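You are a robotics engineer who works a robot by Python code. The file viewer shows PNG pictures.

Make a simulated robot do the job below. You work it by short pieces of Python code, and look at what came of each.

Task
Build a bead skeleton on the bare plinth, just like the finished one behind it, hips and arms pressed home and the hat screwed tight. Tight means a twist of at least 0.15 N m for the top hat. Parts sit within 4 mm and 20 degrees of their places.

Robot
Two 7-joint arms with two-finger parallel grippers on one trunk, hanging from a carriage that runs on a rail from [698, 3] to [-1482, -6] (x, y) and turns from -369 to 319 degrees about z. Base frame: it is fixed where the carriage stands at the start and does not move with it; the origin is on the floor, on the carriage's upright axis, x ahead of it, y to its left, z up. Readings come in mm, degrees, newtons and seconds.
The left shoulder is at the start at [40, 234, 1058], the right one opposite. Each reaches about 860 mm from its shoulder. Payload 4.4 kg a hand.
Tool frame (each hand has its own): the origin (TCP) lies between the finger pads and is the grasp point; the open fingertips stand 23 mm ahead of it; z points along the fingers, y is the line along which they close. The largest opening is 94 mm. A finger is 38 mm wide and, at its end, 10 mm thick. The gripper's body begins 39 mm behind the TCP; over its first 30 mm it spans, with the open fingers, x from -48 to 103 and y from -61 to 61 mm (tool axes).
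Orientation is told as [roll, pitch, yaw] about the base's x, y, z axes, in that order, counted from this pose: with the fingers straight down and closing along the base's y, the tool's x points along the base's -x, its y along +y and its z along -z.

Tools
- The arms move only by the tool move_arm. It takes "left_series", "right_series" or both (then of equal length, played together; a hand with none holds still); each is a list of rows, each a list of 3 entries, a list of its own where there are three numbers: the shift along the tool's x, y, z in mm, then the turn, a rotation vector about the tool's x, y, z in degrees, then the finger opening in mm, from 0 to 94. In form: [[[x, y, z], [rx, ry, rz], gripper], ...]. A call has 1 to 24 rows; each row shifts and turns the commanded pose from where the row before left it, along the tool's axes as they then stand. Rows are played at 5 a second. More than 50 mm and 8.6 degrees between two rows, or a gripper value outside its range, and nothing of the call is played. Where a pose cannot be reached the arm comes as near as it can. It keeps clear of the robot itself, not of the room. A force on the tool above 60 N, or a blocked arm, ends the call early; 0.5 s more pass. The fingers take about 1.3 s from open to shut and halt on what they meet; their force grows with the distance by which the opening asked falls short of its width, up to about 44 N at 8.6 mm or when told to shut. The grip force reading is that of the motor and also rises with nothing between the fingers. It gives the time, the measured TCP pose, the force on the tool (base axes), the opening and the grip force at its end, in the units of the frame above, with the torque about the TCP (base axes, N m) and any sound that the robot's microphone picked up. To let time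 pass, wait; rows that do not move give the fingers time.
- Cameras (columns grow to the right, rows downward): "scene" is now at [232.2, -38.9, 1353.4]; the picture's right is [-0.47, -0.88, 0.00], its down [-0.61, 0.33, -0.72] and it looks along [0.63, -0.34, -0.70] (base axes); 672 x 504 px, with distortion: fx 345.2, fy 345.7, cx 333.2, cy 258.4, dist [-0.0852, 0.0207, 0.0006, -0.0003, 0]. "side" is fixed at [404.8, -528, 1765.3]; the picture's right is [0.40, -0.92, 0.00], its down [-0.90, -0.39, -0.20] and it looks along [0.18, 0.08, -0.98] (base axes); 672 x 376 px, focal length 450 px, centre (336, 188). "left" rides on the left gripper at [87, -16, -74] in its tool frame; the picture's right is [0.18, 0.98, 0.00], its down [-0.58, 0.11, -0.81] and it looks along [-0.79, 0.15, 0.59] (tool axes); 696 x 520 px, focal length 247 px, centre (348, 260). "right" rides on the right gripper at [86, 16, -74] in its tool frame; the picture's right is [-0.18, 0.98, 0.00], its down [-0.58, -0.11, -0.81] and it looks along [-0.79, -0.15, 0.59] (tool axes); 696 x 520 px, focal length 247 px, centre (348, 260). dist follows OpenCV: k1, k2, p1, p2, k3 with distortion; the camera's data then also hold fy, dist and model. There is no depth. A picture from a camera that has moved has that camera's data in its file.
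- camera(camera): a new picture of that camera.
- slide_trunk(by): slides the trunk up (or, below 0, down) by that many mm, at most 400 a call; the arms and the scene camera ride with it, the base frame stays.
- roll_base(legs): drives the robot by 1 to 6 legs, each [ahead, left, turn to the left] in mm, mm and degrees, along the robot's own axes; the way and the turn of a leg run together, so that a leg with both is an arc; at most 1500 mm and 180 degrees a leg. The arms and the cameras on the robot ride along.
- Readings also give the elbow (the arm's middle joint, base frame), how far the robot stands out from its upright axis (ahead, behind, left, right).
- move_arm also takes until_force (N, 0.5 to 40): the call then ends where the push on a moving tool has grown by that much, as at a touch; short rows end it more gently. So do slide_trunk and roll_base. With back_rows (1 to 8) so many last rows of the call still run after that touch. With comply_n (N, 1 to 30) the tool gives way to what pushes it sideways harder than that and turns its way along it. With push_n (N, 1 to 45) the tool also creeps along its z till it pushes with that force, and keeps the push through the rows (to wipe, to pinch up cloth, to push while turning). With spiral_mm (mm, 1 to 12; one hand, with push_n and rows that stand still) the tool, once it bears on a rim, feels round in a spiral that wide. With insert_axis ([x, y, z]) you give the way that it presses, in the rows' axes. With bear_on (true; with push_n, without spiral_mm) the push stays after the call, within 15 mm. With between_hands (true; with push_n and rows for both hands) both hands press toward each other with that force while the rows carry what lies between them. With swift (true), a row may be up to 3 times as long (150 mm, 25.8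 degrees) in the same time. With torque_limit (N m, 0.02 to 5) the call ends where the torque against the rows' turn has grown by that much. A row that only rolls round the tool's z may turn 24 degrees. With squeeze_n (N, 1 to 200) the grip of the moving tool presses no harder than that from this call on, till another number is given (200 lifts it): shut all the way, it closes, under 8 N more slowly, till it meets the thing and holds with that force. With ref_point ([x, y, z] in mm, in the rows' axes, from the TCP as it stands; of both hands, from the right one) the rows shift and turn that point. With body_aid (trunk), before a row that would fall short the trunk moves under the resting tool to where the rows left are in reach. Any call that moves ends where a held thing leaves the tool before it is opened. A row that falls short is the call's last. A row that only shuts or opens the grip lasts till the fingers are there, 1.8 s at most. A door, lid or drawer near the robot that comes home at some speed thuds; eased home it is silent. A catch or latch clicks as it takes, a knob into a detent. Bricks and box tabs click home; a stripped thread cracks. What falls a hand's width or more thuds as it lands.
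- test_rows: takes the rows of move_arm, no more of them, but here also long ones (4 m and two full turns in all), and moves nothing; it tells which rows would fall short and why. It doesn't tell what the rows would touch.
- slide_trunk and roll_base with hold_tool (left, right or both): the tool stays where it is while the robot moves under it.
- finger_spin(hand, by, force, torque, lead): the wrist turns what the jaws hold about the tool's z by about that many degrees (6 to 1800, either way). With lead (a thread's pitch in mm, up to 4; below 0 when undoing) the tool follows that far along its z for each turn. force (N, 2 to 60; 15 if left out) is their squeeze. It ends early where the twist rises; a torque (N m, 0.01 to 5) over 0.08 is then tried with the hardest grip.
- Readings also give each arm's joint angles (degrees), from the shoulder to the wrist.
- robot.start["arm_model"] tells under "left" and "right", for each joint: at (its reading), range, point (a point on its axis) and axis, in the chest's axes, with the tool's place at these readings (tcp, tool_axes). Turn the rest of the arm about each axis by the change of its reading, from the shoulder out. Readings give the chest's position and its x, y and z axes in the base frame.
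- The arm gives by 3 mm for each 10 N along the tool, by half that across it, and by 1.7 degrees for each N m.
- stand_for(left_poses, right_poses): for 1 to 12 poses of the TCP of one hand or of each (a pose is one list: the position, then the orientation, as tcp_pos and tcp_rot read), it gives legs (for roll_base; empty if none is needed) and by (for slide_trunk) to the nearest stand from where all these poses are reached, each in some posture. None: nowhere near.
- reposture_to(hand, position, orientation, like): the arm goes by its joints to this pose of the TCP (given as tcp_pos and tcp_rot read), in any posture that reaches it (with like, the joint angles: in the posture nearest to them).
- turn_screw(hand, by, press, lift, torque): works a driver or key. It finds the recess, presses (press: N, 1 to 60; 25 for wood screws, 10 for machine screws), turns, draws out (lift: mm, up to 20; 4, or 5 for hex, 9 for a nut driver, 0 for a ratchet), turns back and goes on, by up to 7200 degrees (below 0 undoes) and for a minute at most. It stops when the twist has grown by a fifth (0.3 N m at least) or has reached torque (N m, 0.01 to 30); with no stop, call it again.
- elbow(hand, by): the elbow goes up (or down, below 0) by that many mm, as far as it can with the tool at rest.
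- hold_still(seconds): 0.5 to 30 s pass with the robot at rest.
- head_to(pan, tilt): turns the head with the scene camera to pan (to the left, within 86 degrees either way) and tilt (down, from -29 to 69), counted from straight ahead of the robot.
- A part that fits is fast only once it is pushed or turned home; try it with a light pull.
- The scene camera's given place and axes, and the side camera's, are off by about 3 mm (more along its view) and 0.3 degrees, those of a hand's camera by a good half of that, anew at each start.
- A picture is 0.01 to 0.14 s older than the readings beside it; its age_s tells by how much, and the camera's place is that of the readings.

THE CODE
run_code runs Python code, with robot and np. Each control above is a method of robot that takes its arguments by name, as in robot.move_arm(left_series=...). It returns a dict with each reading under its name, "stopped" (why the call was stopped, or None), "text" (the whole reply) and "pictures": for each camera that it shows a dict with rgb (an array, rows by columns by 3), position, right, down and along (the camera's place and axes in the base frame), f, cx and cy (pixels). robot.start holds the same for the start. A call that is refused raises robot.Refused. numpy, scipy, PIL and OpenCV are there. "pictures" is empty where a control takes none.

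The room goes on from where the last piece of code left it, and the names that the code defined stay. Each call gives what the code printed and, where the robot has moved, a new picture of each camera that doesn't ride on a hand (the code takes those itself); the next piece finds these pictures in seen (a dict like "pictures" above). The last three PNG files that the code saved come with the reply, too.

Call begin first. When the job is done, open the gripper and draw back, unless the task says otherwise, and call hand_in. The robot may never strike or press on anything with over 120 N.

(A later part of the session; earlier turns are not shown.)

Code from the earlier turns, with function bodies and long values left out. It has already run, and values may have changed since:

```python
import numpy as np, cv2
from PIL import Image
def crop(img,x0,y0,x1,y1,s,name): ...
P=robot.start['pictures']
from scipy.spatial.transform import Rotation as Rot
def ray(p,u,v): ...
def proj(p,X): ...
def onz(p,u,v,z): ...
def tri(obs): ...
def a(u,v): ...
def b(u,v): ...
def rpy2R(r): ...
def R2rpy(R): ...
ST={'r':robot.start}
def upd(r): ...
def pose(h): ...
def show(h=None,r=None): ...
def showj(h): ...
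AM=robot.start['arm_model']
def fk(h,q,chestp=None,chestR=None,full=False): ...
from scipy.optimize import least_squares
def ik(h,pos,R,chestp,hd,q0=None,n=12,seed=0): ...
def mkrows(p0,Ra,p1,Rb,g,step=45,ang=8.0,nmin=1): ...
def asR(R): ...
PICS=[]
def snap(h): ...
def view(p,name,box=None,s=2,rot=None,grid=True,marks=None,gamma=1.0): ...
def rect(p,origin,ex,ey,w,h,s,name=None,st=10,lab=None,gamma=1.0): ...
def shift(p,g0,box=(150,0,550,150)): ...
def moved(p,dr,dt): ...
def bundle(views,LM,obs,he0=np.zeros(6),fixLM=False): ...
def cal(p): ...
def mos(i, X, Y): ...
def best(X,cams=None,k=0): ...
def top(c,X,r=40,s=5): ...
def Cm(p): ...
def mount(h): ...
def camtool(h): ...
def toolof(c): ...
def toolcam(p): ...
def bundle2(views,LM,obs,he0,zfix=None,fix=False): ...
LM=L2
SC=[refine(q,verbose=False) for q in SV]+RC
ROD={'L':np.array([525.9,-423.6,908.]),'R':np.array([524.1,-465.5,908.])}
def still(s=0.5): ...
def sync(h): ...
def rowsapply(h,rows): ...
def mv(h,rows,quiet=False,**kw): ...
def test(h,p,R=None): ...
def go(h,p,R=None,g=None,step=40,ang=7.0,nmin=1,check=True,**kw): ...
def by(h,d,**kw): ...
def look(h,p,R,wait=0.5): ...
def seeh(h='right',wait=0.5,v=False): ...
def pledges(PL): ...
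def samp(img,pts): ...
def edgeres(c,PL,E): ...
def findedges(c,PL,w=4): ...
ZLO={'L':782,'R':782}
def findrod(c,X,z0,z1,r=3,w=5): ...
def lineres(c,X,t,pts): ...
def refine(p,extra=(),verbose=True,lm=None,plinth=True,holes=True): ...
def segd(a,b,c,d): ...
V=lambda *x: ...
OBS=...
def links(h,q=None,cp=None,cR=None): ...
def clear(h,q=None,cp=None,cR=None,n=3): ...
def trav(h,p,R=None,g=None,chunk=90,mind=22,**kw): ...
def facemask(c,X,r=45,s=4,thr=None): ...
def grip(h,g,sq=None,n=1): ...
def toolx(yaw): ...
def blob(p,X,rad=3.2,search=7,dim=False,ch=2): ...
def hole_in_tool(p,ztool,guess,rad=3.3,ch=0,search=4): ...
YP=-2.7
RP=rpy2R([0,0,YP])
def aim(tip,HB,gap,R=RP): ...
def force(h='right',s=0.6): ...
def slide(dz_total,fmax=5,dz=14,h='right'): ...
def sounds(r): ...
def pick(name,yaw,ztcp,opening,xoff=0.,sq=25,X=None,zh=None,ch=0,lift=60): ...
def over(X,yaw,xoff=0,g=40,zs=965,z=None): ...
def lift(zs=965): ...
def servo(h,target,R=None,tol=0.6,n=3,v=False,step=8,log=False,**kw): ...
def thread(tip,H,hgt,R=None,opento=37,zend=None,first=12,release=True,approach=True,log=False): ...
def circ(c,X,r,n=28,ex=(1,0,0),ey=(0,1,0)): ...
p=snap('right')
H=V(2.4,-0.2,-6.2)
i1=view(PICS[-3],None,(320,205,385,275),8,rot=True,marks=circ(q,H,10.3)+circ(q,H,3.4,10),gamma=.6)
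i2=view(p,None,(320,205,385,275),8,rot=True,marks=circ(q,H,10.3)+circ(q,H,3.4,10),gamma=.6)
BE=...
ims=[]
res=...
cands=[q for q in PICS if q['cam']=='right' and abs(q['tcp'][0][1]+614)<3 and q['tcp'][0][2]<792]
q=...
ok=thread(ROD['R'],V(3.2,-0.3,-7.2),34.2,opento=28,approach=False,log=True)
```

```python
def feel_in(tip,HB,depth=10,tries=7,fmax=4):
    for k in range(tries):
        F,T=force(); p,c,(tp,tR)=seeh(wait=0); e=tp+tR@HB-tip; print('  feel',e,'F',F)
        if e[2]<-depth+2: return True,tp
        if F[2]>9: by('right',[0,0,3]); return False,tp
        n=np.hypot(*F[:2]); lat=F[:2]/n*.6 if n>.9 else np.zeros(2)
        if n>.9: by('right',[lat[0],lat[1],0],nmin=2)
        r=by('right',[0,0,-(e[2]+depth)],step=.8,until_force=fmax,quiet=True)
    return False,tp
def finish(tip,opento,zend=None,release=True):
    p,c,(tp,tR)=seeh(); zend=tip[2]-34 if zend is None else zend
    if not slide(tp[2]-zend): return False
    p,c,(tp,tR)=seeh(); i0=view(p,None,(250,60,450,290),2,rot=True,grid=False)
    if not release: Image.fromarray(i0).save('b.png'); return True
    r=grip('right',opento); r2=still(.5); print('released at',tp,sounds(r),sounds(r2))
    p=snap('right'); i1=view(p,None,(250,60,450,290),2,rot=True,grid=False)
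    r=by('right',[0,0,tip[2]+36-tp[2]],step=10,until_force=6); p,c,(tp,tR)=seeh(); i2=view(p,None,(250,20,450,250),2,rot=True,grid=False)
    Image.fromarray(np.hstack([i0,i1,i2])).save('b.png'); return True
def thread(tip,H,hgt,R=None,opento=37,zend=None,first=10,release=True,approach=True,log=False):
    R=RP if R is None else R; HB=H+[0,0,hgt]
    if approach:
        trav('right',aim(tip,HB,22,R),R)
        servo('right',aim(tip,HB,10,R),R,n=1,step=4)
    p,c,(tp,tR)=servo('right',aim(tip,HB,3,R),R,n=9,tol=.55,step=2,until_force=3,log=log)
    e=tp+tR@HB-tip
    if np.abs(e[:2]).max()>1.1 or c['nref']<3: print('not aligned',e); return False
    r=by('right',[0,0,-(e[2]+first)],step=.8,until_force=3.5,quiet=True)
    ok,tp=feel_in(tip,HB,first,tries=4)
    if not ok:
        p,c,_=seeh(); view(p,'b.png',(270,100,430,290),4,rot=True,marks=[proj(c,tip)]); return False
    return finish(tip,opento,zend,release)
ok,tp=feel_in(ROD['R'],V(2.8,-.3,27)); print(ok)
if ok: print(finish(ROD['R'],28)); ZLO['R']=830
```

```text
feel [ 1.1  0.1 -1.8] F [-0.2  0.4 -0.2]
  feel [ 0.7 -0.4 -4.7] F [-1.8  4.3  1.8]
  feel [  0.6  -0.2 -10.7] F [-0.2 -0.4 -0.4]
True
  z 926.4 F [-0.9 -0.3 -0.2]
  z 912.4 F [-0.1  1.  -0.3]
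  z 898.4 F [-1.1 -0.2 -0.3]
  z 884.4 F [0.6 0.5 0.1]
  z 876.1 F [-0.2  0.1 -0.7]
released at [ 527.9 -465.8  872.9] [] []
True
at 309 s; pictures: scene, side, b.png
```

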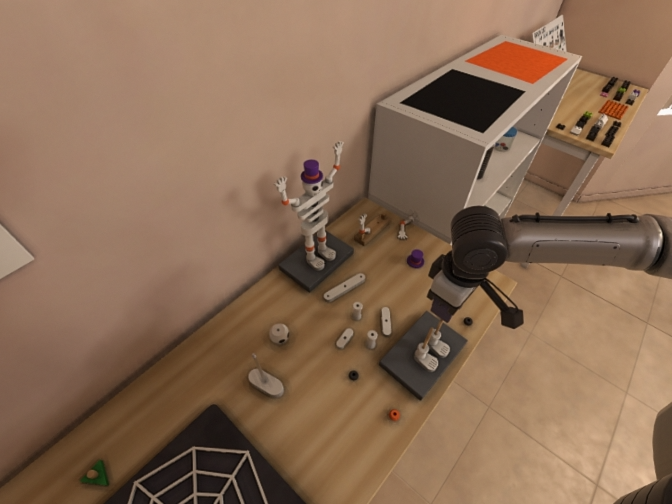

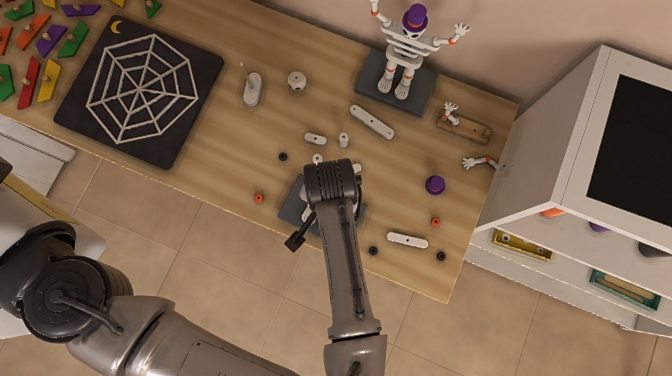

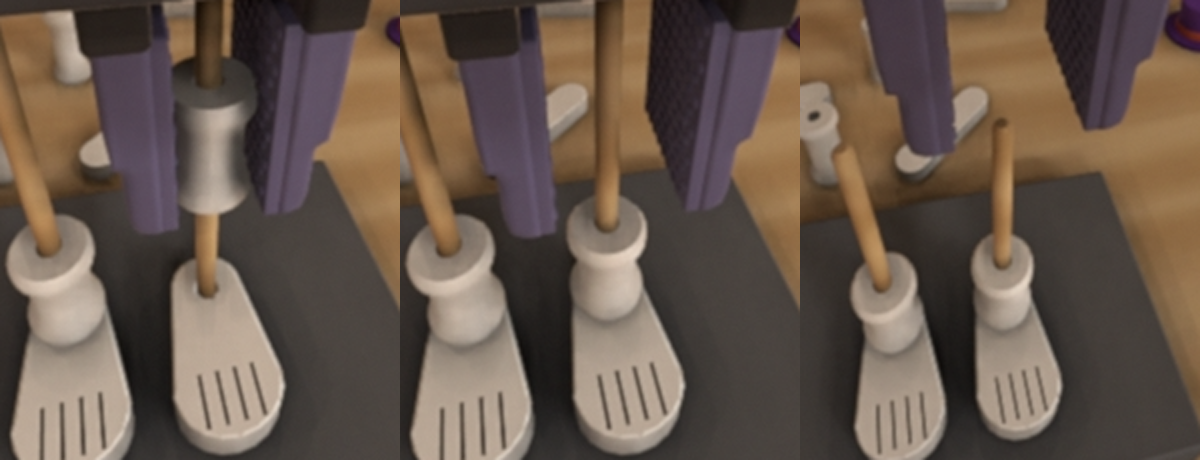

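```python
def plcheck(p):
    a=toolof(refine(p,verbose=False,plinth=False))[0]; b_=toolof(refine(p,verbose=False,holes=False))[0]; print('plinth seems moved by',a-b_)
plcheck(PICS[-1])
def pick(name,yaw,ztcp,opening,xoff=0.,sq=25,X=None,ch=0,lift=60):
    X=LM[name] if X is None else X; g0=X+toolx(yaw)*xoff; R=rpy2R([0,0,yaw])
    servo('right',[g0[0],g0[1],X[2]+23+8],R,n=1)
    p,c,(tp,tR)=servo('right',[g0[0],g0[1],ztcp],R,n=3,tol=.8,until_force=6,step=4)
    hz=tR.T@(X-tp); p0=p
    if abs(hz[1])>3 or abs(tp[2]-ztcp)>2.5: raise RuntimeError(f'off {hz}')
    grip('right',0,sq=sq); still(.5); show('right')
    if name in LM: del LM[name]
    p1,c1,(tp1,tR1)=seeh(wait=0); hz1=tR1.T@(X-tp1)
    if c1['nref']<2:   # no landmarks: take the change of height from the camera's own readings
        hz1=hz+tR.T@(p0['position']-p1['position'])*0.5
    by('right',[0,0,12],step=4); by('right',[0,0,lift-12]); still(); p=snap('right')
    Hs=[hole_in_tool(q,z,hz,ch=ch) for q,z in ((p0,hz[2]),(p1,hz1[2]),(p,hz1[2]))]; print('expected',hz,hz1,c1['nref'],'seen',Hs,'gap',ST['r']['right_finger_gap'])
    ims=[view(q,None,(290,150,410,280),3,rot=True,grid=False,gamma=.7,marks=[proj(toolcam(q),h if h is not None else hz1)]) for q,h in zip((p0,p1,p),Hs)]
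    Image.fromarray(np.hstack(ims)).save('a.png')
    return Hs[-1] if Hs[-1] is not None else hz1
BE['black3']=V(536.8,-723.4,773)
X=BE['orange2']; X[2]=775.3
over(X,-10,0); showj('right')
H=pick('orange2',-10,785,40,X=X)
```

```text
plinth seems moved by [ 0.6 -0.  -0.6]
right q [66.0, 72.6, -89.5, 72.8, 89.7, -66.1, 0.0] elbow [316.4, -600.1, 1104.5] chest [251.8, 0.5, 1164.8] base [249.9, -0.5, -10.1]
servo 1 at [ 601.4 -684.7  807.9] err [ 1.2  0.4 -1.6] rot [ -0.   -0.3 -10. ] nref 2.0
servo 3 at [ 602.4 -684.2  784.5] err [ 0.2 -0.1  0.5] rot [-0.1 -0.4 -9.9] nref 2.0
right t 322.7 pos [603.1, -683.0, 786.2] rot [0.0, -0.5, -9.9] F [-0.1, -0.4, -0.1] T [0.01, 0.03, 0.01] gap 18.4 gf 22.2 stop None
expected [-0.1 -0.1  9.2] [ 0.1 -0.3  9.2] 1.0 seen [array([ 0.4, -0.2,  9.2]), array([ 3.8, -0.2,  9.2]), array([-2.6, -0.2,  9.2])] gap 18.4
at 325 s; pictures: scene, side, a.png
```

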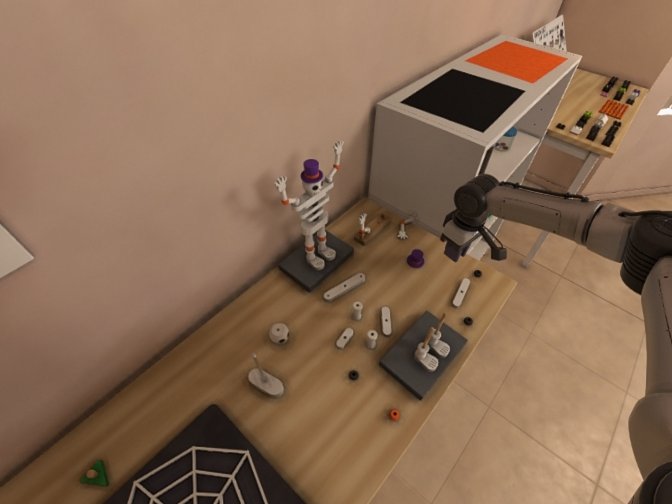

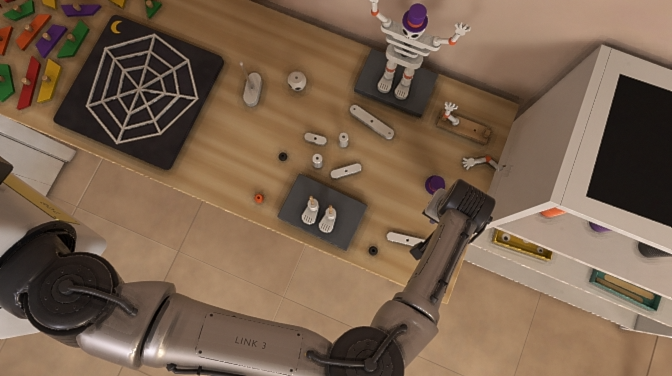

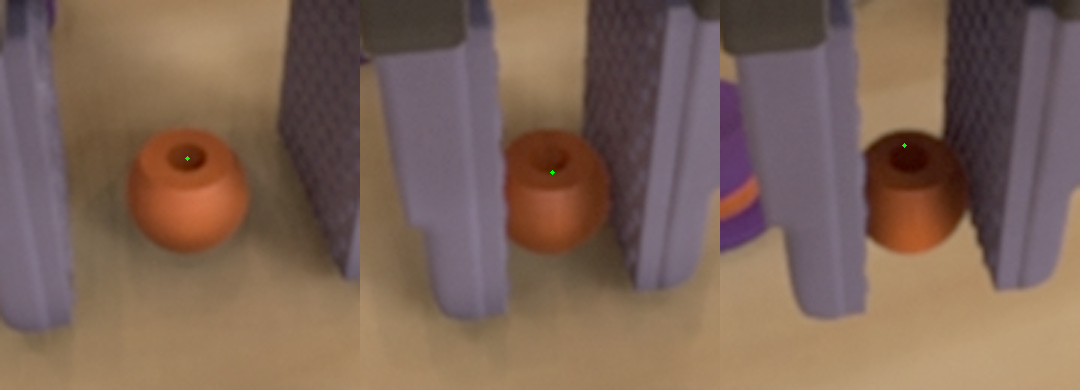

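```python
def pick(name,yaw,ztcp,opening,xoff=0.,sq=25,X=None,ch=0,lift=60):
    X=LM[name] if X is None else X; g0=X+toolx(yaw)*xoff; R=rpy2R([0,0,yaw])
    servo('right',[g0[0],g0[1],X[2]+23+8],R,n=1)
    p,c,(tp,tR)=servo('right',[g0[0],g0[1],ztcp],R,n=3,tol=.8,until_force=6,step=4)
    hz=tR.T@(X-tp); p0=p; h0=hole_in_tool(p0,hz[2],hz,ch=ch)
    if abs(hz[1])>3 or abs(tp[2]-ztcp)>2.5 or (h0 is not None and np.abs(h0-hz).max()>3.5): raise RuntimeError(f'off {hz} {h0}')
    grip('right',0,sq=sq); still(.5); show('right')
    if name in LM: del LM[name]
    p1,c1,(tp1,tR1)=seeh(wait=0); hz1=tR1.T@(X-tp1)
    if c1['nref']<2: hz1=hz+tR.T@(p0['position']-p1['position'])*0.5
    by('right',[0,0,12],step=4); by('right',[0,0,lift-12]); still(); p=snap('right')
    H=V(hz1[0],-.25,hz1[2]); h2=hole_in_tool(p,hz1[2],H,ch=ch,search=2.5)
    print('expected',hz,hz1,c1['nref'],'seen',h0,h2,'gap',ST['r']['right_finger_gap'])
    if h2 is not None and np.abs(h2-H).max()<1: H=(H+h2)/2
    ims=[view(q,None,(305,165,395,275),4,rot=True,grid=False,gamma=.7,marks=circ(toolcam(q),h,3.6,8)) for q,h in zip((p0,p1,p),(hz,H,H))]
    Image.fromarray(np.hstack(ims)).save('a.png'); print('H',H)
    return H
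lift(); ok=thread(ROD['R'],V(0.1,-0.3,9.2),15.3,opento=28); print(ok)
if ok:
    ZLO['R']=845; X=BE['orange1']; X[2]=775.3
    trav('right',[550,-400,965],[0,0,0],g=40); trav('right',[560,-310,950],[0,0,0]); trav('right',[540,-300,880],[0,0,0]); trav('right',[X[0],X[1],820],[0,0,0]); showj('right')
    H=pick('orange1',0,785,40,X=X)
```

```text
servo 1 at [ 525.5 -466.5  943.7] err [-1.4  1.  -1.2] rot [-0.1  0.  -2.4] nref 13.1
servo 1 at [ 524.5 -466.   936.5] err [-0.4  0.5 -1. ] rot [-0.1  0.1 -2.4] nref 13.2
  feel [ 0.1 -1.2 -0.7] F [-0.6  0.7 -0.3]
  feel [ 0.1 -0.2 -9.8] F [ 1.1  2.4 -0.2]
  z 922.6 F [ 1.7  1.4 -0.1]
  z 908.6 F [0.6 2.6 0.8]
  z 908.6 F [-0.5  0.   0.2]
  z 894.6 F [ 1.7 -0.9  0.4]
  z 880.6 F [-2.  -0.2  0.2]
  stop [-1.6, 0.1, -0.4]
  z 879.4 F [-2.4 -1.2 -1.2]
  z 873.9 F [-0.3 -0.2 -0.3]
released at [ 525.1 -465.1  874.6] [] []
True
right q [55.3, 63.2, -90.2, 137.9, 55.9, -81.5, 67.5] elbow [352.1, -580.0, 1051.8] chest [250.9, 1.7, 1163.1] base [249.9, -0.5, -10.1]
servo 1 at [ 497.7 -299.6  806.5] err [-0.1 -0.3 -0.2] rot [-0.1 -0.1 -0.1] nref 1.4
servo 3 at [ 496.4 -300.8  784.4] err [1.2 0.9 0.6] rot [-0.2  0.  -0.2] nref 0.4
right t 371.6 pos [496.1, -299.2, 785.6] rot [-0.3, 0.0, -0.1] F [0.2, 0.0, 0.0] T [-0.04, 0.03, 0.01] gap 18.7 gf 21.4 stop None
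expected [-1.1  0.9  9.1] [-1.1  0.9  9. ] 0.4 seen [ 0.2 -0.5  9.1] None gap 18.7
H [-1.1 -0.2  9. ]
at 374 s; pictures: scene, side, b.png, a.png
```

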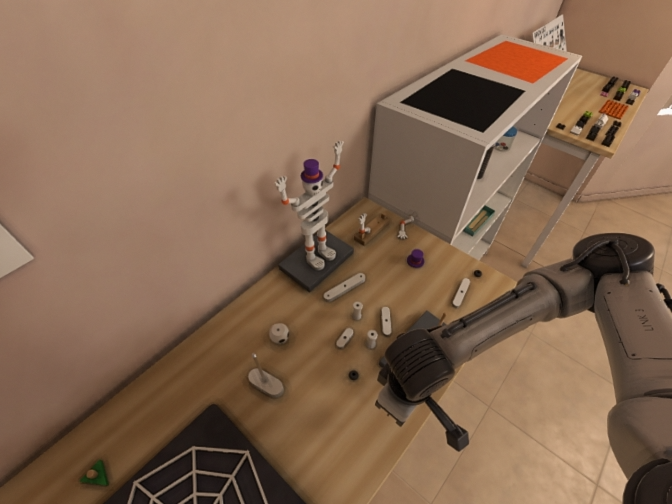

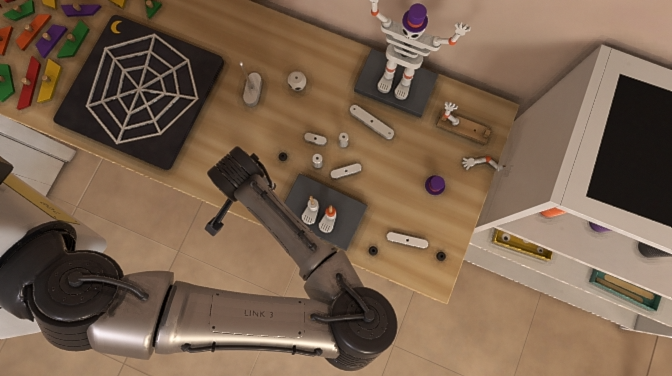

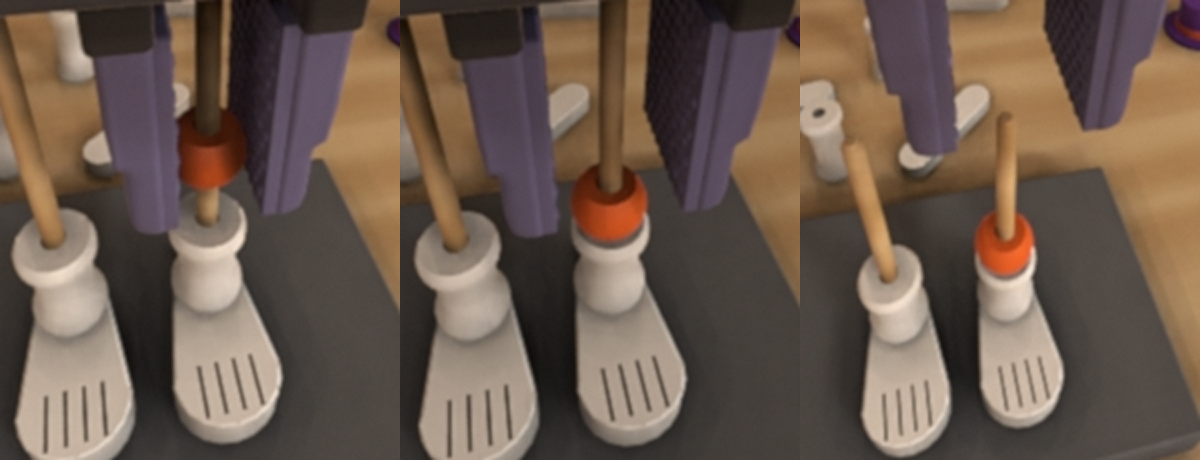

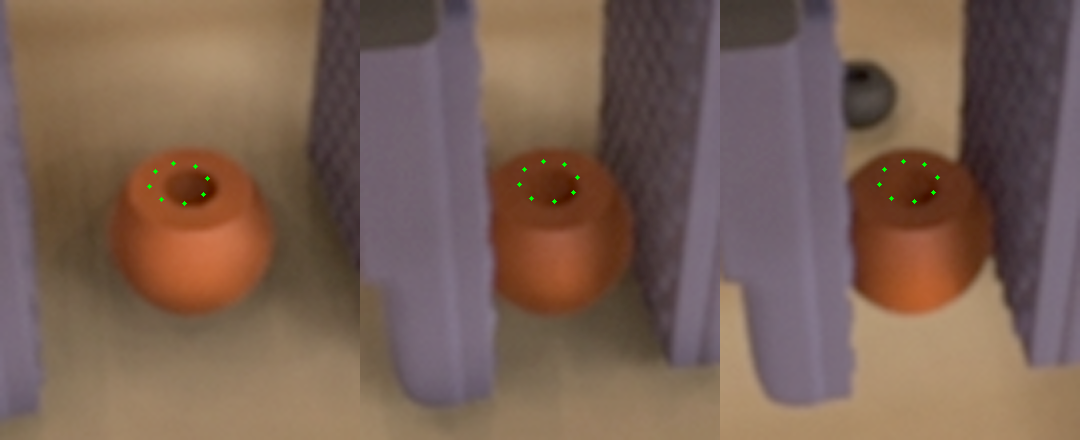

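```python
trav('right',[540,-300,880]); trav('right',[560,-310,965]); ok=thread(ROD['L'],V(-0.1,-0.4,9.2),15.3,opento=28); print(ok)
if ok:
    ZLO['L']=845; plcheck(PICS[-1]); by('right',[20,0,20]); r=upd(robot.elbow(hand='right',by=60)); showj('right')
    over(LM['thigh1'],-15,-6,g=36); showj('right')
    H=pick('thigh1',-15,786,36,xoff=-6)
```

```text
servo 1 at [ 526.4 -424.6  944.9] err [-0.5  1.3 -2.4] rot [ 0.3  0.3 -2.9] nref 10.6
servo 2 at [ 526.  -423.6  935.9] err [-0.2  0.3 -0.4] rot [-0.   0.  -2.9] nref 10.2
  feel [ 0.  -0.4 -7.1] F [-1.   1.9 -1.9]
  feel [ -0.1  -0.5 -10.6] F [ 0.7 -0.5 -0.3]
  z 922.7 F [-0.8 -0.2  0.1]
  stop [-2.6, 1.2, 0.2]
  z 908.5 F [-1.9  2.4  0.6]
  z 894.5 F [ 2.5 -1.6  0.5]
  z 880.5 F [-2.5 -1.9  1.1]
  z 874.7 F [-0.7 -0.9  1.3]
released at [ 525.7 -422.6  876. ] [] []
True
plinth seems moved by [ 0.2 -0.2 -0.5]
right q [114.5, 77.4, -126.1, 130.3, 86.0, -77.4, 43.9] elbow [289.2, -609.2, 1198.4] chest [251.0, 1.3, 1171.4] base [249.9, -0.5, -10.1]
OFF by [3.2 4.7 3. ] 0.37402560856102307
right q [96.4, 58.4, -123.9, 114.0, 80.9, -62.7, 61.1] elbow [409.3, -573.8, 1164.2] chest [251.3, 0.8, 1161.1] base [249.9, -0.5, -10.1]
servo 1 at [ 632.4 -390.9  840.3] err [-1.1 -0.1 -1.2] rot [ -0.1  -0.4 -15. ] nref 7.5
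servo 3 at [ 631.2 -390.6  785.9] err [ 0.1 -0.4  0.1] rot [ -0.1  -0.5 -15. ] nref 2.2
Traceback (most recent call last):
  File "code42", line 6, in <module>
    H=pick('thigh1',-15,786,36,xoff=-6)
  File "code41", line 7, in pick
    if abs(hz[1])>3 or abs(tp[2]-ztcp)>2.5 or (h0 is not None and np.abs(h0-hz).max()>3.5): raise RuntimeError(f'off {hz} {h0}')
                                                                                            ^^^^^^^^^^^^^^^^^^^^^^^^^^^^^^^^^^^^
RuntimeError: off [  5.7  -0.4 -22.3] [  1.3  -3.6 -22.3]
at 420 s; pictures: scene, side, b.png
```

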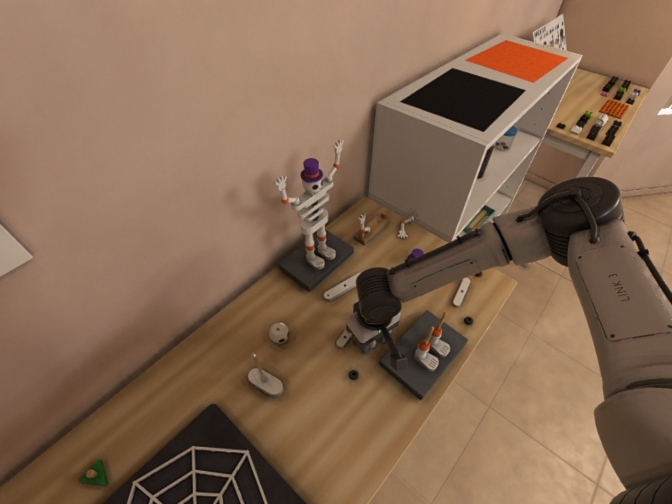

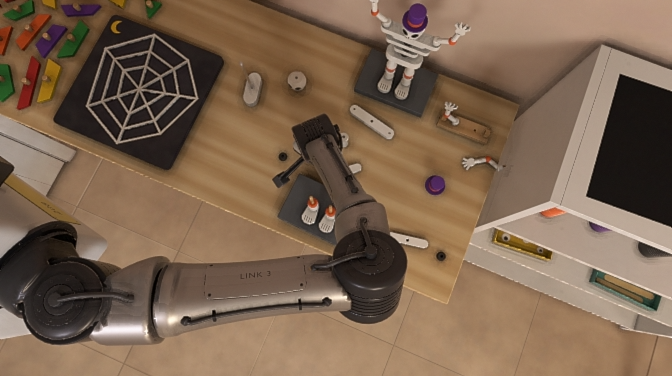

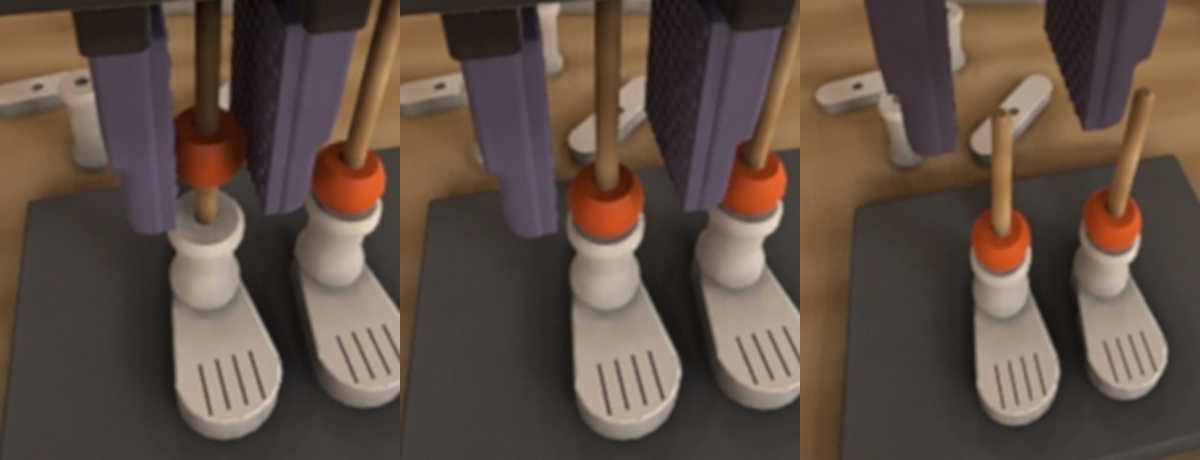

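```python
p=PICS[-1]; q=toolcam(p); hz=V(5.7,-.4,-22.3)
view(p,'a.png',(290,160,410,310),4,rot=True,gamma=.7,marks=circ(q,hz,3.6,8)+circ(q,hz,10,20))
```

```text
at 420 s; pictures: a.png
```

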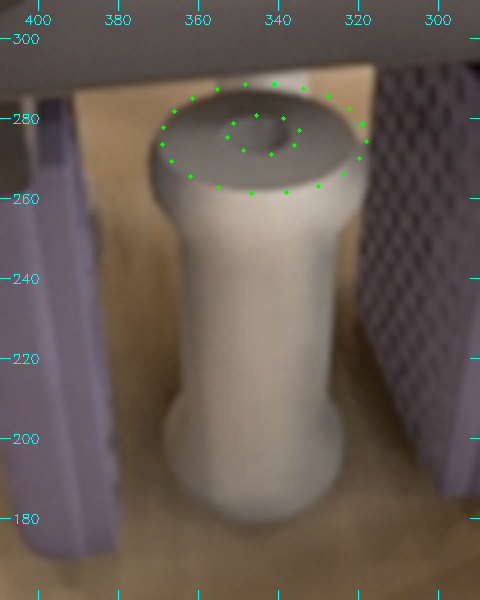

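```python
def pick(name,yaw,ztcp,opening,xoff=0.,sq=25,X=None,ch=0,lift=60,there=False,box=(305,165,395,295)):
    X=LM[name] if X is None else X; g0=X+toolx(yaw)*xoff; R=rpy2R([0,0,yaw])
    if not there:
        p,c,_=servo('right',[g0[0],g0[1],X[2]+23+8],R,n=1)
        o=blob(c,X,search=5,dim=True,ch=ch); Xs=None if o is None else onz(c,*o[0],X[2]); print('hole from hover',None if o is None else Xs-X)
        if o is None or np.abs(Xs-X).max()>3.5: raise RuntimeError('part not where expected')
    p,c,(tp,tR)=servo('right',[g0[0],g0[1],ztcp],R,n=3,tol=.8,until_force=6,step=4)
    hz=tR.T@(X-tp); p0=p; h0=hole_in_tool(p0,hz[2],hz,ch=ch)
    if abs(hz[1])>3 or abs(tp[2]-ztcp)>2.5: raise RuntimeError(f'off {hz} {h0}')
    grip('right',0,sq=sq); still(.5); show('right')
    if name in LM: del LM[name]
    p1,c1,(tp1,tR1)=seeh(wait=0); hz1=tR1.T@(X-tp1)
    if c1['nref']<2: hz1=hz+tR.T@(p0['position']-p1['position'])*0.5
    by('right',[0,0,12],step=4); by('right',[0,0,lift-12]); still(); p=snap('right')
    H=V(hz1[0],-.25,hz1[2]); h2=hole_in_tool(p,hz1[2],H,ch=ch,search=2.5)
    print('expected',hz,hz1,c1['nref'],'seen',h0,h2,'gap',ST['r']['right_finger_gap'])
    if h2 is not None and np.abs(h2-H).max()<1: H=(H+h2)/2
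    ims=[view(q,None,box,4,rot=True,grid=False,gamma=.7,marks=circ(toolcam(q),h,3.6,8)) for q,h in zip((p0,p1,p),(hz,H,H))]
    Image.fromarray(np.hstack(ims)).save('a.png'); print('H',H)
    return H
H=pick('thigh1',-15,786,36,xoff=-6,there=True)
```

```text
servo 0 at [ 631.2 -390.7  785.9] err [ 0.1 -0.3  0.1] rot [ -0.1  -0.5 -15. ] nref 2.2
right t 423.0 pos [630.9, -391.8, 787.0] rot [-0.2, -0.4, -15.0] F [-1.1, 0.0, 0.4] T [0.01, 0.0, -0.01] gap 19.8 gf 25.7 stop None
expected [  5.7  -0.3 -22.3] [  5.4   0.4 -22.2] 3.2 seen [  1.3  -3.5 -22.3] [  6.7  -2.1 -22.2] gap 19.8
H [  5.4  -0.2 -22.2]
at 425 s; pictures: scene, side, a.png
```

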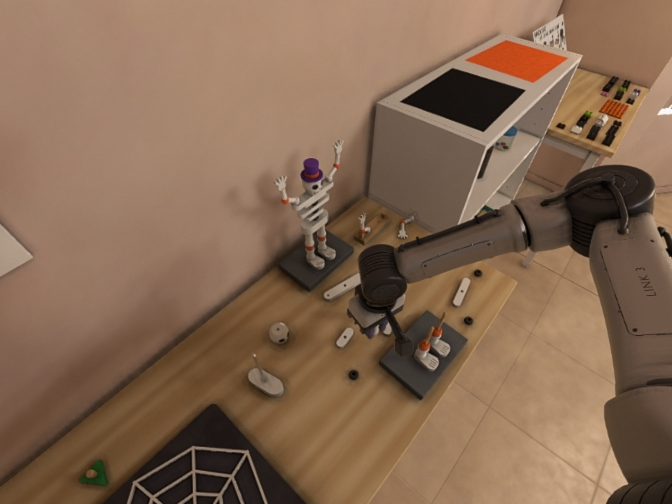

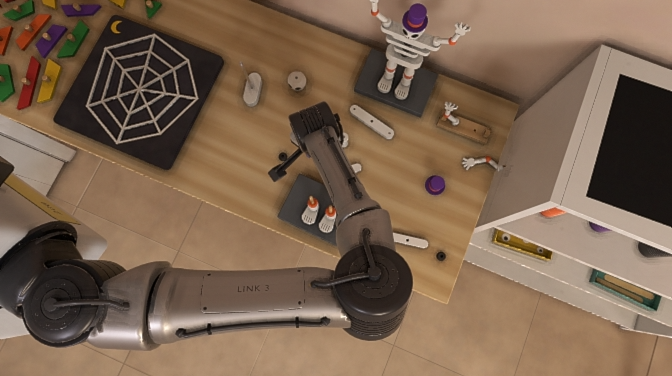

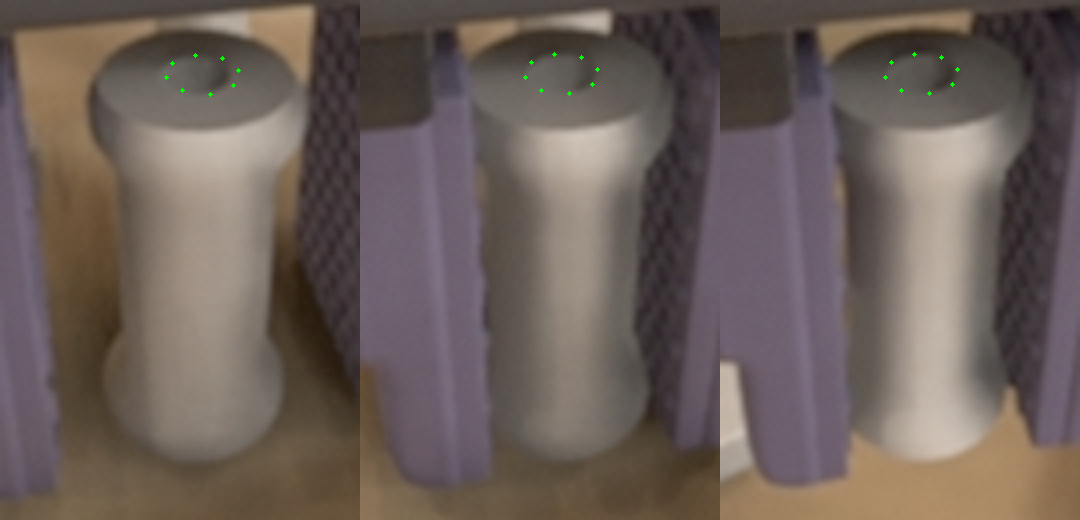

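```python
GRR={}
def Rz(a): return Rot.from_euler('z',a,degrees=True).as_matrix()
def placeR(Rg,yaw): return Rz(yaw-R2rpy(Rg)[2])@Rg
def thread(tip,H,hgt,R=None,opento=37,zend=None,first=10,release=True,approach=True,log=False,minref=3):
    R=RP if R is None else R; HB=H+R.T@V(0,0,-hgt)
    if approach:
        trav('right',aim(tip,HB,22,R),R)
        servo('right',aim(tip,HB,10,R),R,n=1,step=4)
    p,c,(tp,tR)=servo('right',aim(tip,HB,3,R),R,n=9,tol=.55,step=2,until_force=3,log=log)
    e=tp+tR@HB-tip
    if np.abs(e[:2]).max()>1.1 or c['nref']<minref: print('not aligned',e); return False
    r=by('right',[0,0,-(e[2]+first)],step=.8,until_force=3.5,quiet=True)
    ok,tp=feel_in(tip,HB,first,tries=4)
    if not ok:
        p,c,_=seeh(); view(p,'b.png',(270,100,430,290),4,rot=True,marks=[proj(c,tip)]); return False
    return finish(tip,opento,zend,release)
def lastgripR(): return toolof(refine(PICS[-2],verbose=False))[1]
Rg=lastgripR(); print(R2rpy(Rg))
lift(); ok=thread(ROD['L'],V(5.5,-0.4,-22.2),48.2,R=placeR(Rg,YP),opento=28,zend=875); print(ok)
if ok:
    ZLO['L']=900; plcheck(PICS[-1])
    over(LM['thigh2'],10,-6,g=36); showj('right')
    H=pick('thigh2',10,786,36,xoff=-6); Rg=lastgripR()
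```

```text
[ -0.1  -0.5 -14.9]
servo 1 at [ 531.3 -423.6  946. ] err [ 0.3  0.  -1.9] rot [-0.  -0.7 -2.5] nref 8.3
servo 2 at [ 531.2 -423.6  936.8] err [0.4 0.  0.2] rot [-0.  -0.7 -2.4] nref 7.8
  feel [ 0.4  0.4 -4.6] F [-1.7 -1.7 -1.6]
  feel [ 0.3  0.5 -8.5] F [-1.8 -0.9  1.6]
  z 924.2 F [-1.9 -1.7  0.3]
  z 910.2 F [ 0.3  0.2 -0.5]
  z 896.2 F [1.3 0.2 0.1]
  z 882.2 F [0.7 0.2 0.6]
  z 873.7 F [-0.3  0.6 -0.3]
released at [ 531.5 -423.7  874.3] [] []
True
plinth seems moved by [ 0.2 -0.1 -0.3]
right q [89.7, 54.0, -114.6, 97.4, 86.3, -65.5, 24.2] elbow [439.1, -562.1, 1152.8] chest [250.8, 0.2, 1166.6] base [249.9, -0.5, -10.1]
servo 1 at [ 699.  -422.9  839. ] err [ 0.4 -0.1  0. ] rot [-0.   0.1  9.9] nref 6.0
hole from hover [ 0. -0.  0.]
servo 3 at [ 700.  -423.6  786.8] err [-0.6  0.5 -0.8] rot [0.  0.1 9.9] nref 4.0
right t 470.8 pos [700.4, -423.2, 786.4] rot [-0.1, -0.1, 9.7] F [0.2, 0.5, -0.4] T [-0.02, 0.0, -0.03] gap 18.6 gf 21.6 stop None
expected [  6.5   0.6 -21.3] [  6.5   0.5 -21.4] 4.0 seen [  7.   -0.7 -21.3] [  5.3  -1.9 -21.4] gap 18.6
H [  6.5  -0.2 -21.4]
at 473 s; pictures: scene, side, b.png, a.png
```

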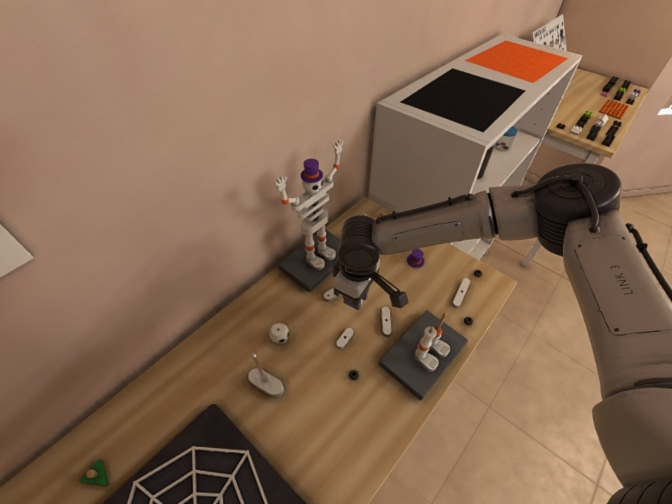

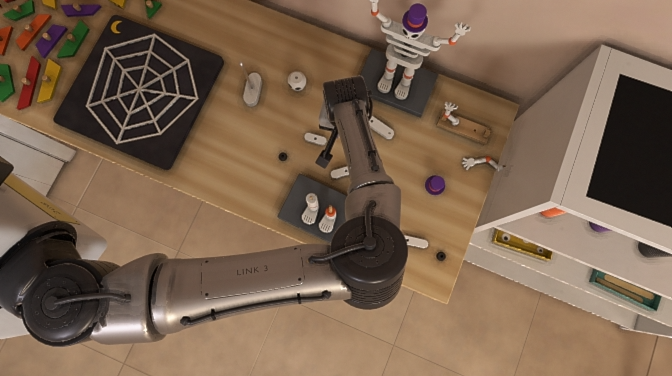

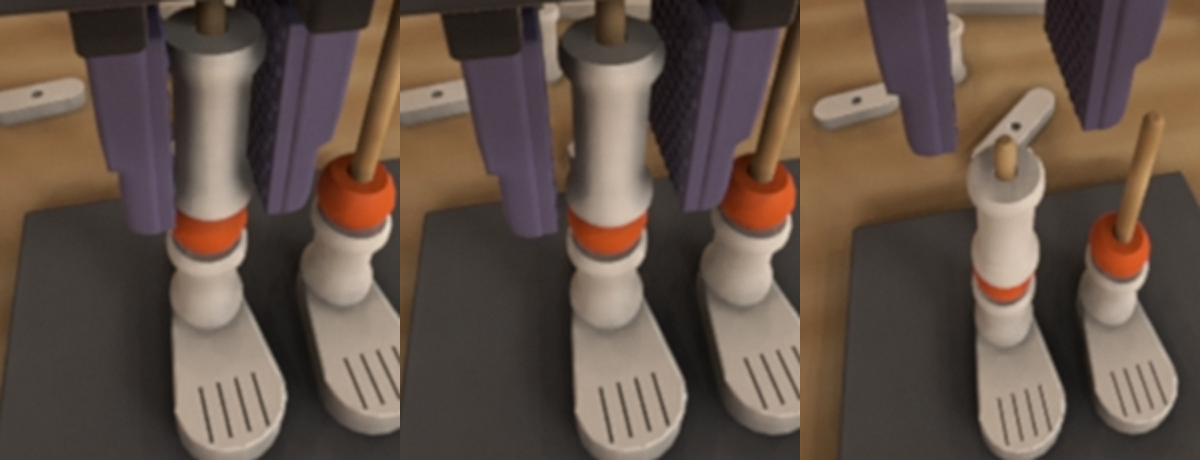

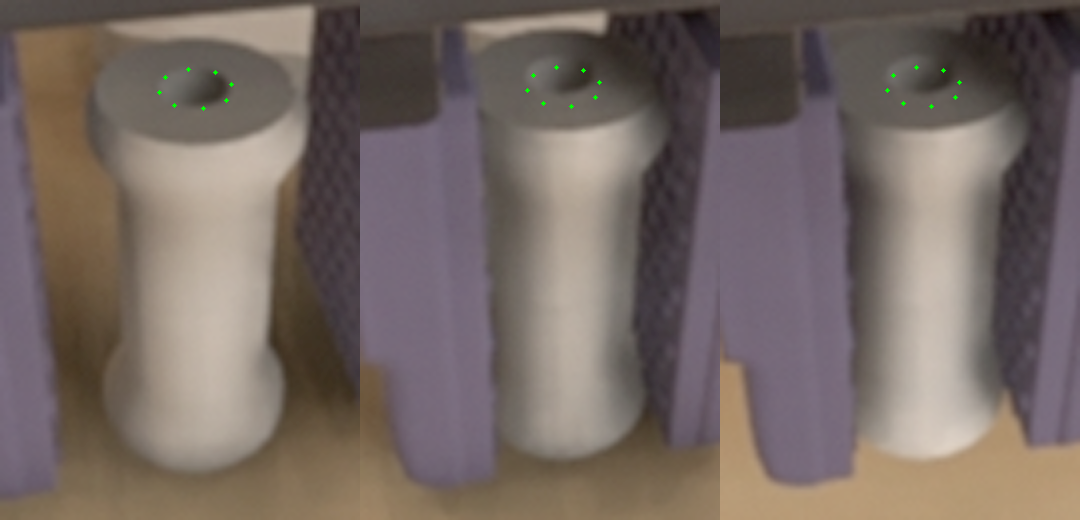

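```python
lift(); trav('right',[535,-466,965],RP); still(); p=snap('right'); print(hole_in_tool(p,-21.4,[4.4,-.3],search=2))
ok=thread(ROD['R'],V(4.4,-0.3,-21.4),48.2,R=placeR(Rg,YP),opento=27,zend=875); print(ok)
if ok: ZLO['R']=900; plcheck(PICS[-1])
```

```text
[  4.1  -0.6 -21.4]
servo 1 at [ 526.3 -465.6  946.1] err [ 2.1 -0.1 -1.3] rot [-0.1 -0.1 -2.3] nref 9.0
servo 1 at [ 528.2 -465.3  938.3] err [ 0.1 -0.5 -0.5] rot [ 0.3  0.3 -2.8] nref 8.8
  feel [-0.2 -1.1 -0.3] F [-1.   0.8  0.3]
  feel [-0.2 -1.1 -0.2] F [-0.1 -0.8  0.4]
  feel [ 0.1 -0.1 -4.7] F [ 4.3  0.5 -1.2]
  feel [ 0.3 -0.1 -9.5] F [ 3.  -0.1  1.7]
  z 925.6 F [ 2.9 -0.4  0.8]
  z 925.6 F [ 0.5 -0.6  0. ]
  z 911.6 F [0.6 0.5 0.5]
  z 897.6 F [-1.  -0.2 -0.4]
  z 883.6 F [ 1.7 -1.   0.3]
  z 875.4 F [-0.8 -0.2 -0.1]
released at [ 528.9 -465.7  875.3] [] []
True
plinth seems moved by [ 0.5  0.1 -0.7]
at 510 s; pictures: scene, side, b.png
```

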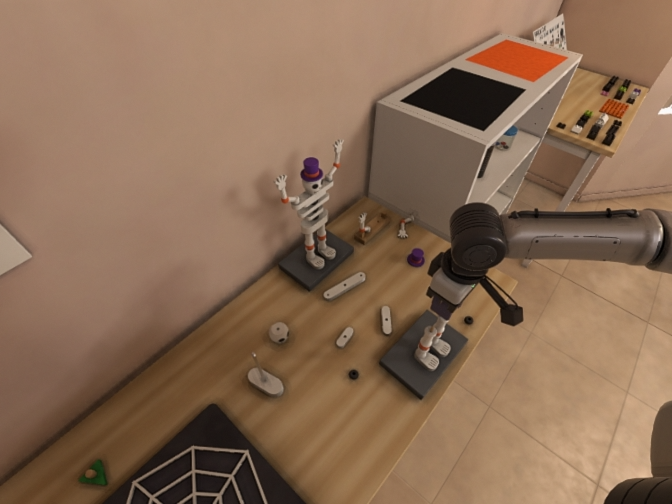

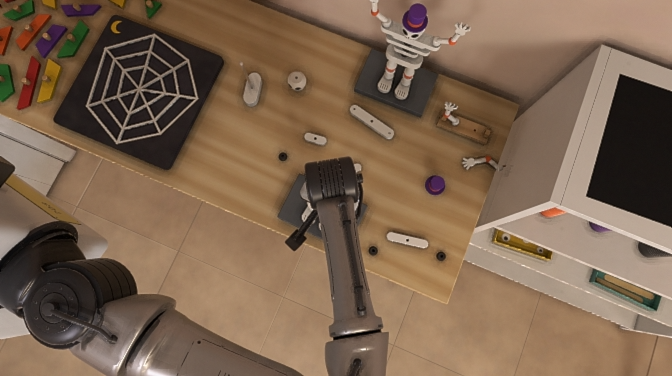

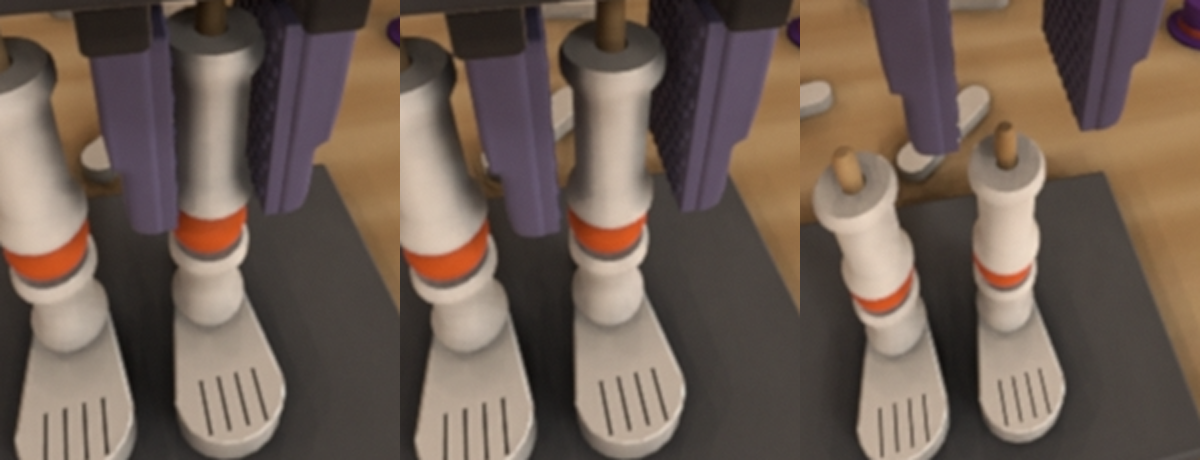

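```python
def ik3(h,pos,R,cp,hd,q3,q0):
    cR=Rz(hd); rg=np.array(AM[h]['range'])
    def f(q):
        p,Rr=fk(h,q,np.array(cp,float),cR); return np.r_[p-pos,Rot.from_matrix(Rr@R.T).as_rotvec()*300,(q[2]-q3)*.3]
    o=least_squares(f,np.clip(q0,rg[:,0]+1,rg[:,1]-1),bounds=(rg[:,0],rg[:,1]),max_nfev=50)
    return o.x if np.abs(o.fun[:6]).max()<1 else None
OBS0=dict(OBS)
OBS['spine']=(V(525,-444.8,900),V(525,-444.8,1040),12); OBS['ribs']=(V(527,-395,975),V(523,-495,975),14); OBS['hips']=(V(526,-422,900),V(524,-468,900),20); del OBS['spine0']
T={'black1':((607,-309,785),-30),'rib_s':((676,-361,785),-83),'rib_m':((633,-456,785),-50),'shoulder':((765,-466,785),-103),'skull':((784,-268,790),0),'rib_l':((540,-642,785),99),'black2':((490,-581,785),40),'black3':((537,-723,785),0),'hat':((683,-656,800),0),'top':((525,-445,1065),-92),'top2':((525,-445,1005),-92)}
for bx,hd,cz in [(250,-10,1165),(300,-10,1250),(380,-10,1300),(380,10,1300),(430,0,1350)]:
    print(bx,hd,cz)
    s=''
    for k,(p,yaw) in T.items():
        s+=' '+k+':'
        for q3 in (-90,-120):
            q=ik3('right',V(*p),rpy2R([0,0,yaw]),[bx,0,cz],hd,q3,np.array([85,55,q3,100,85,-65,40.-yaw]))
            s+='NO,' if q is None else '%d,'%[c for c in clear('right',q,V(bx,0,cz),Rz(hd),n=50) if k[:3]!='top' or c[1] in('upper','elbow','fore')][0][0]
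    print('  ',s)
```

```text
250 -10 1165
    black1:-55,-55, rib_s:-38,-24, rib_m:-40,-19, shoulder:-2,6, skull:-64,-2, rib_l:62,62, black2:12,12, black3:77,77, hat:65,72, top:123,124, top2:65,65,
300 -10 1250
    black1:-44,-38, rib_s:-32,0, rib_m:-21,0, shoulder:5,5, skull:-52,39, rib_l:62,62, black2:13,13, black3:78,79, hat:72,72, top:125,125, top2:65,65,
380 -10 1300
    black1:-57,-19, rib_s:-14,25, rib_m:-2,15, shoulder:4,2, skull:-11,76, rib_l:62,62, black2:14,15, black3:81,81, hat:72,72, top:NO,NO, top2:65,65,
380 10 1300
    black1:4,29, rib_s:46,66, rib_m:23,23, shoulder:0,-1, skull:77,63, rib_l:76,76, black2:11,11, black3:66,65, hat:72,72, top:NO,NO, top2:NO,NO,
430 0 1350
    black1:-14,25, rib_s:34,64, rib_m:25,23, shoulder:1,-2, skull:62,64, rib_l:63,64, black2:27,20, black3:73,68, hat:72,72, top:NO,NO, top2:65,65,
at 510 s; pictures: none, as the robot has not moved
```

```python
OBS=dict(OBS0); OBS['model']=(V(877,-483,780),V(877,-483,1060),26); OBS['modelribs']=(V(877,-440,950),V(877,-526,950),16)
def base_to(x,hd=None,hold=None):
    bx,_,h0=ST['r']['robot x, y, heading']; kw={} if hold is None else {'hold_tool':hold}; legs=[]
    if abs(x-bx)>3: legs.append([float((x-bx)*np.cos(np.radians(h0))),float(-(x-bx)*np.sin(np.radians(h0))),0.])
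    if hd is not None and abs(hd-h0)>.5: legs.append([0.,0.,float(hd-h0)])
    r=upd(robot.roll_base(legs=legs,**kw)); print('base',r['robot x, y, heading'],r['stopped'],r['text'].split('time:')[0]); still(.5); sync('right'); sync('left')
def trunk_to(z,hold=None):
    kw={} if hold is None else {'hold_tool':hold}
    r=upd(robot.slide_trunk(by=float(z-ST['r']['chest position'][2]),**kw)); print('chest',r['chest position'],r['stopped']); still(.5); sync('right'); sync('left')
print('table back-left corner',onz(P['left'],525,274,760))
lift(975); trav('right',[560,-560,975],[0,0,-10],g=60); base_to(400); show(); showj('right')
trav('right',[720,-640,930],[0,0,-35]); showj('right'); print(clear('right'))
pa,ca,_=seeh(v=True)
trav('right',[740,-680,860],[0,0,-60]); showj('right'); print(clear('right'))
pb,cb,_=seeh(v=True)
view(pa,'a.png',(200,60,520,300),3.5,rot=True); view(pb,'b.png',(200,60,620,300),3,rot=True)
```

```text
table back-left corner [915.5 604.7 760. ]
base [398.0, 3.2, -10.2] None 
left t 514.3 pos [773.2, 198.0, 1190.6] rot [0.1, 0.1, -10.4] F [-0.2, 0.6, 0.8] T [-0.01, -0.01, -0.02] gap 93.7 gf 0.0 stop None
right t 514.3 pos [703.7, -562.6, 974.4] rot [0.0, 0.6, -10.1] F [-0.4, -0.1, 0.6] T [0.03, 0.01, 0.0] gap 59.8 gf 0.1 stop None
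right q [98.1, 86.3, -102.9, 110.9, 89.0, -85.9, 24.4] elbow [385.0, -612.4, 1161.5] chest [398.6, 1.4, 1160.7] base [398.3, 3.2, -10.2]
right q [92.3, 83.3, -104.2, 94.1, 89.3, -78.3, 35.5] elbow [406.7, -612.3, 1157.3] chest [399.3, 2.4, 1161.4] base [398.3, 3.2, -10.2]
[(88, 'wrist', 'cab2'), (91, 'wrist', 'modelarmR'), (103, 'fore', 'modelarmR')]
no landmarks
right q [83.9, 76.7, -106.0, 79.6, 92.5, -68.5, 52.5] elbow [443.5, -608.1, 1141.2] chest [399.2, 2.4, 1161.4] base [398.3, 3.2, -10.2]
[(51, 'wrist', 'cab2'), (75, 'fore', 'cab2'), (77, 'neck', 'cab2')]
no landmarks
at 518 s; pictures: scene, side, a.png, b.png
```

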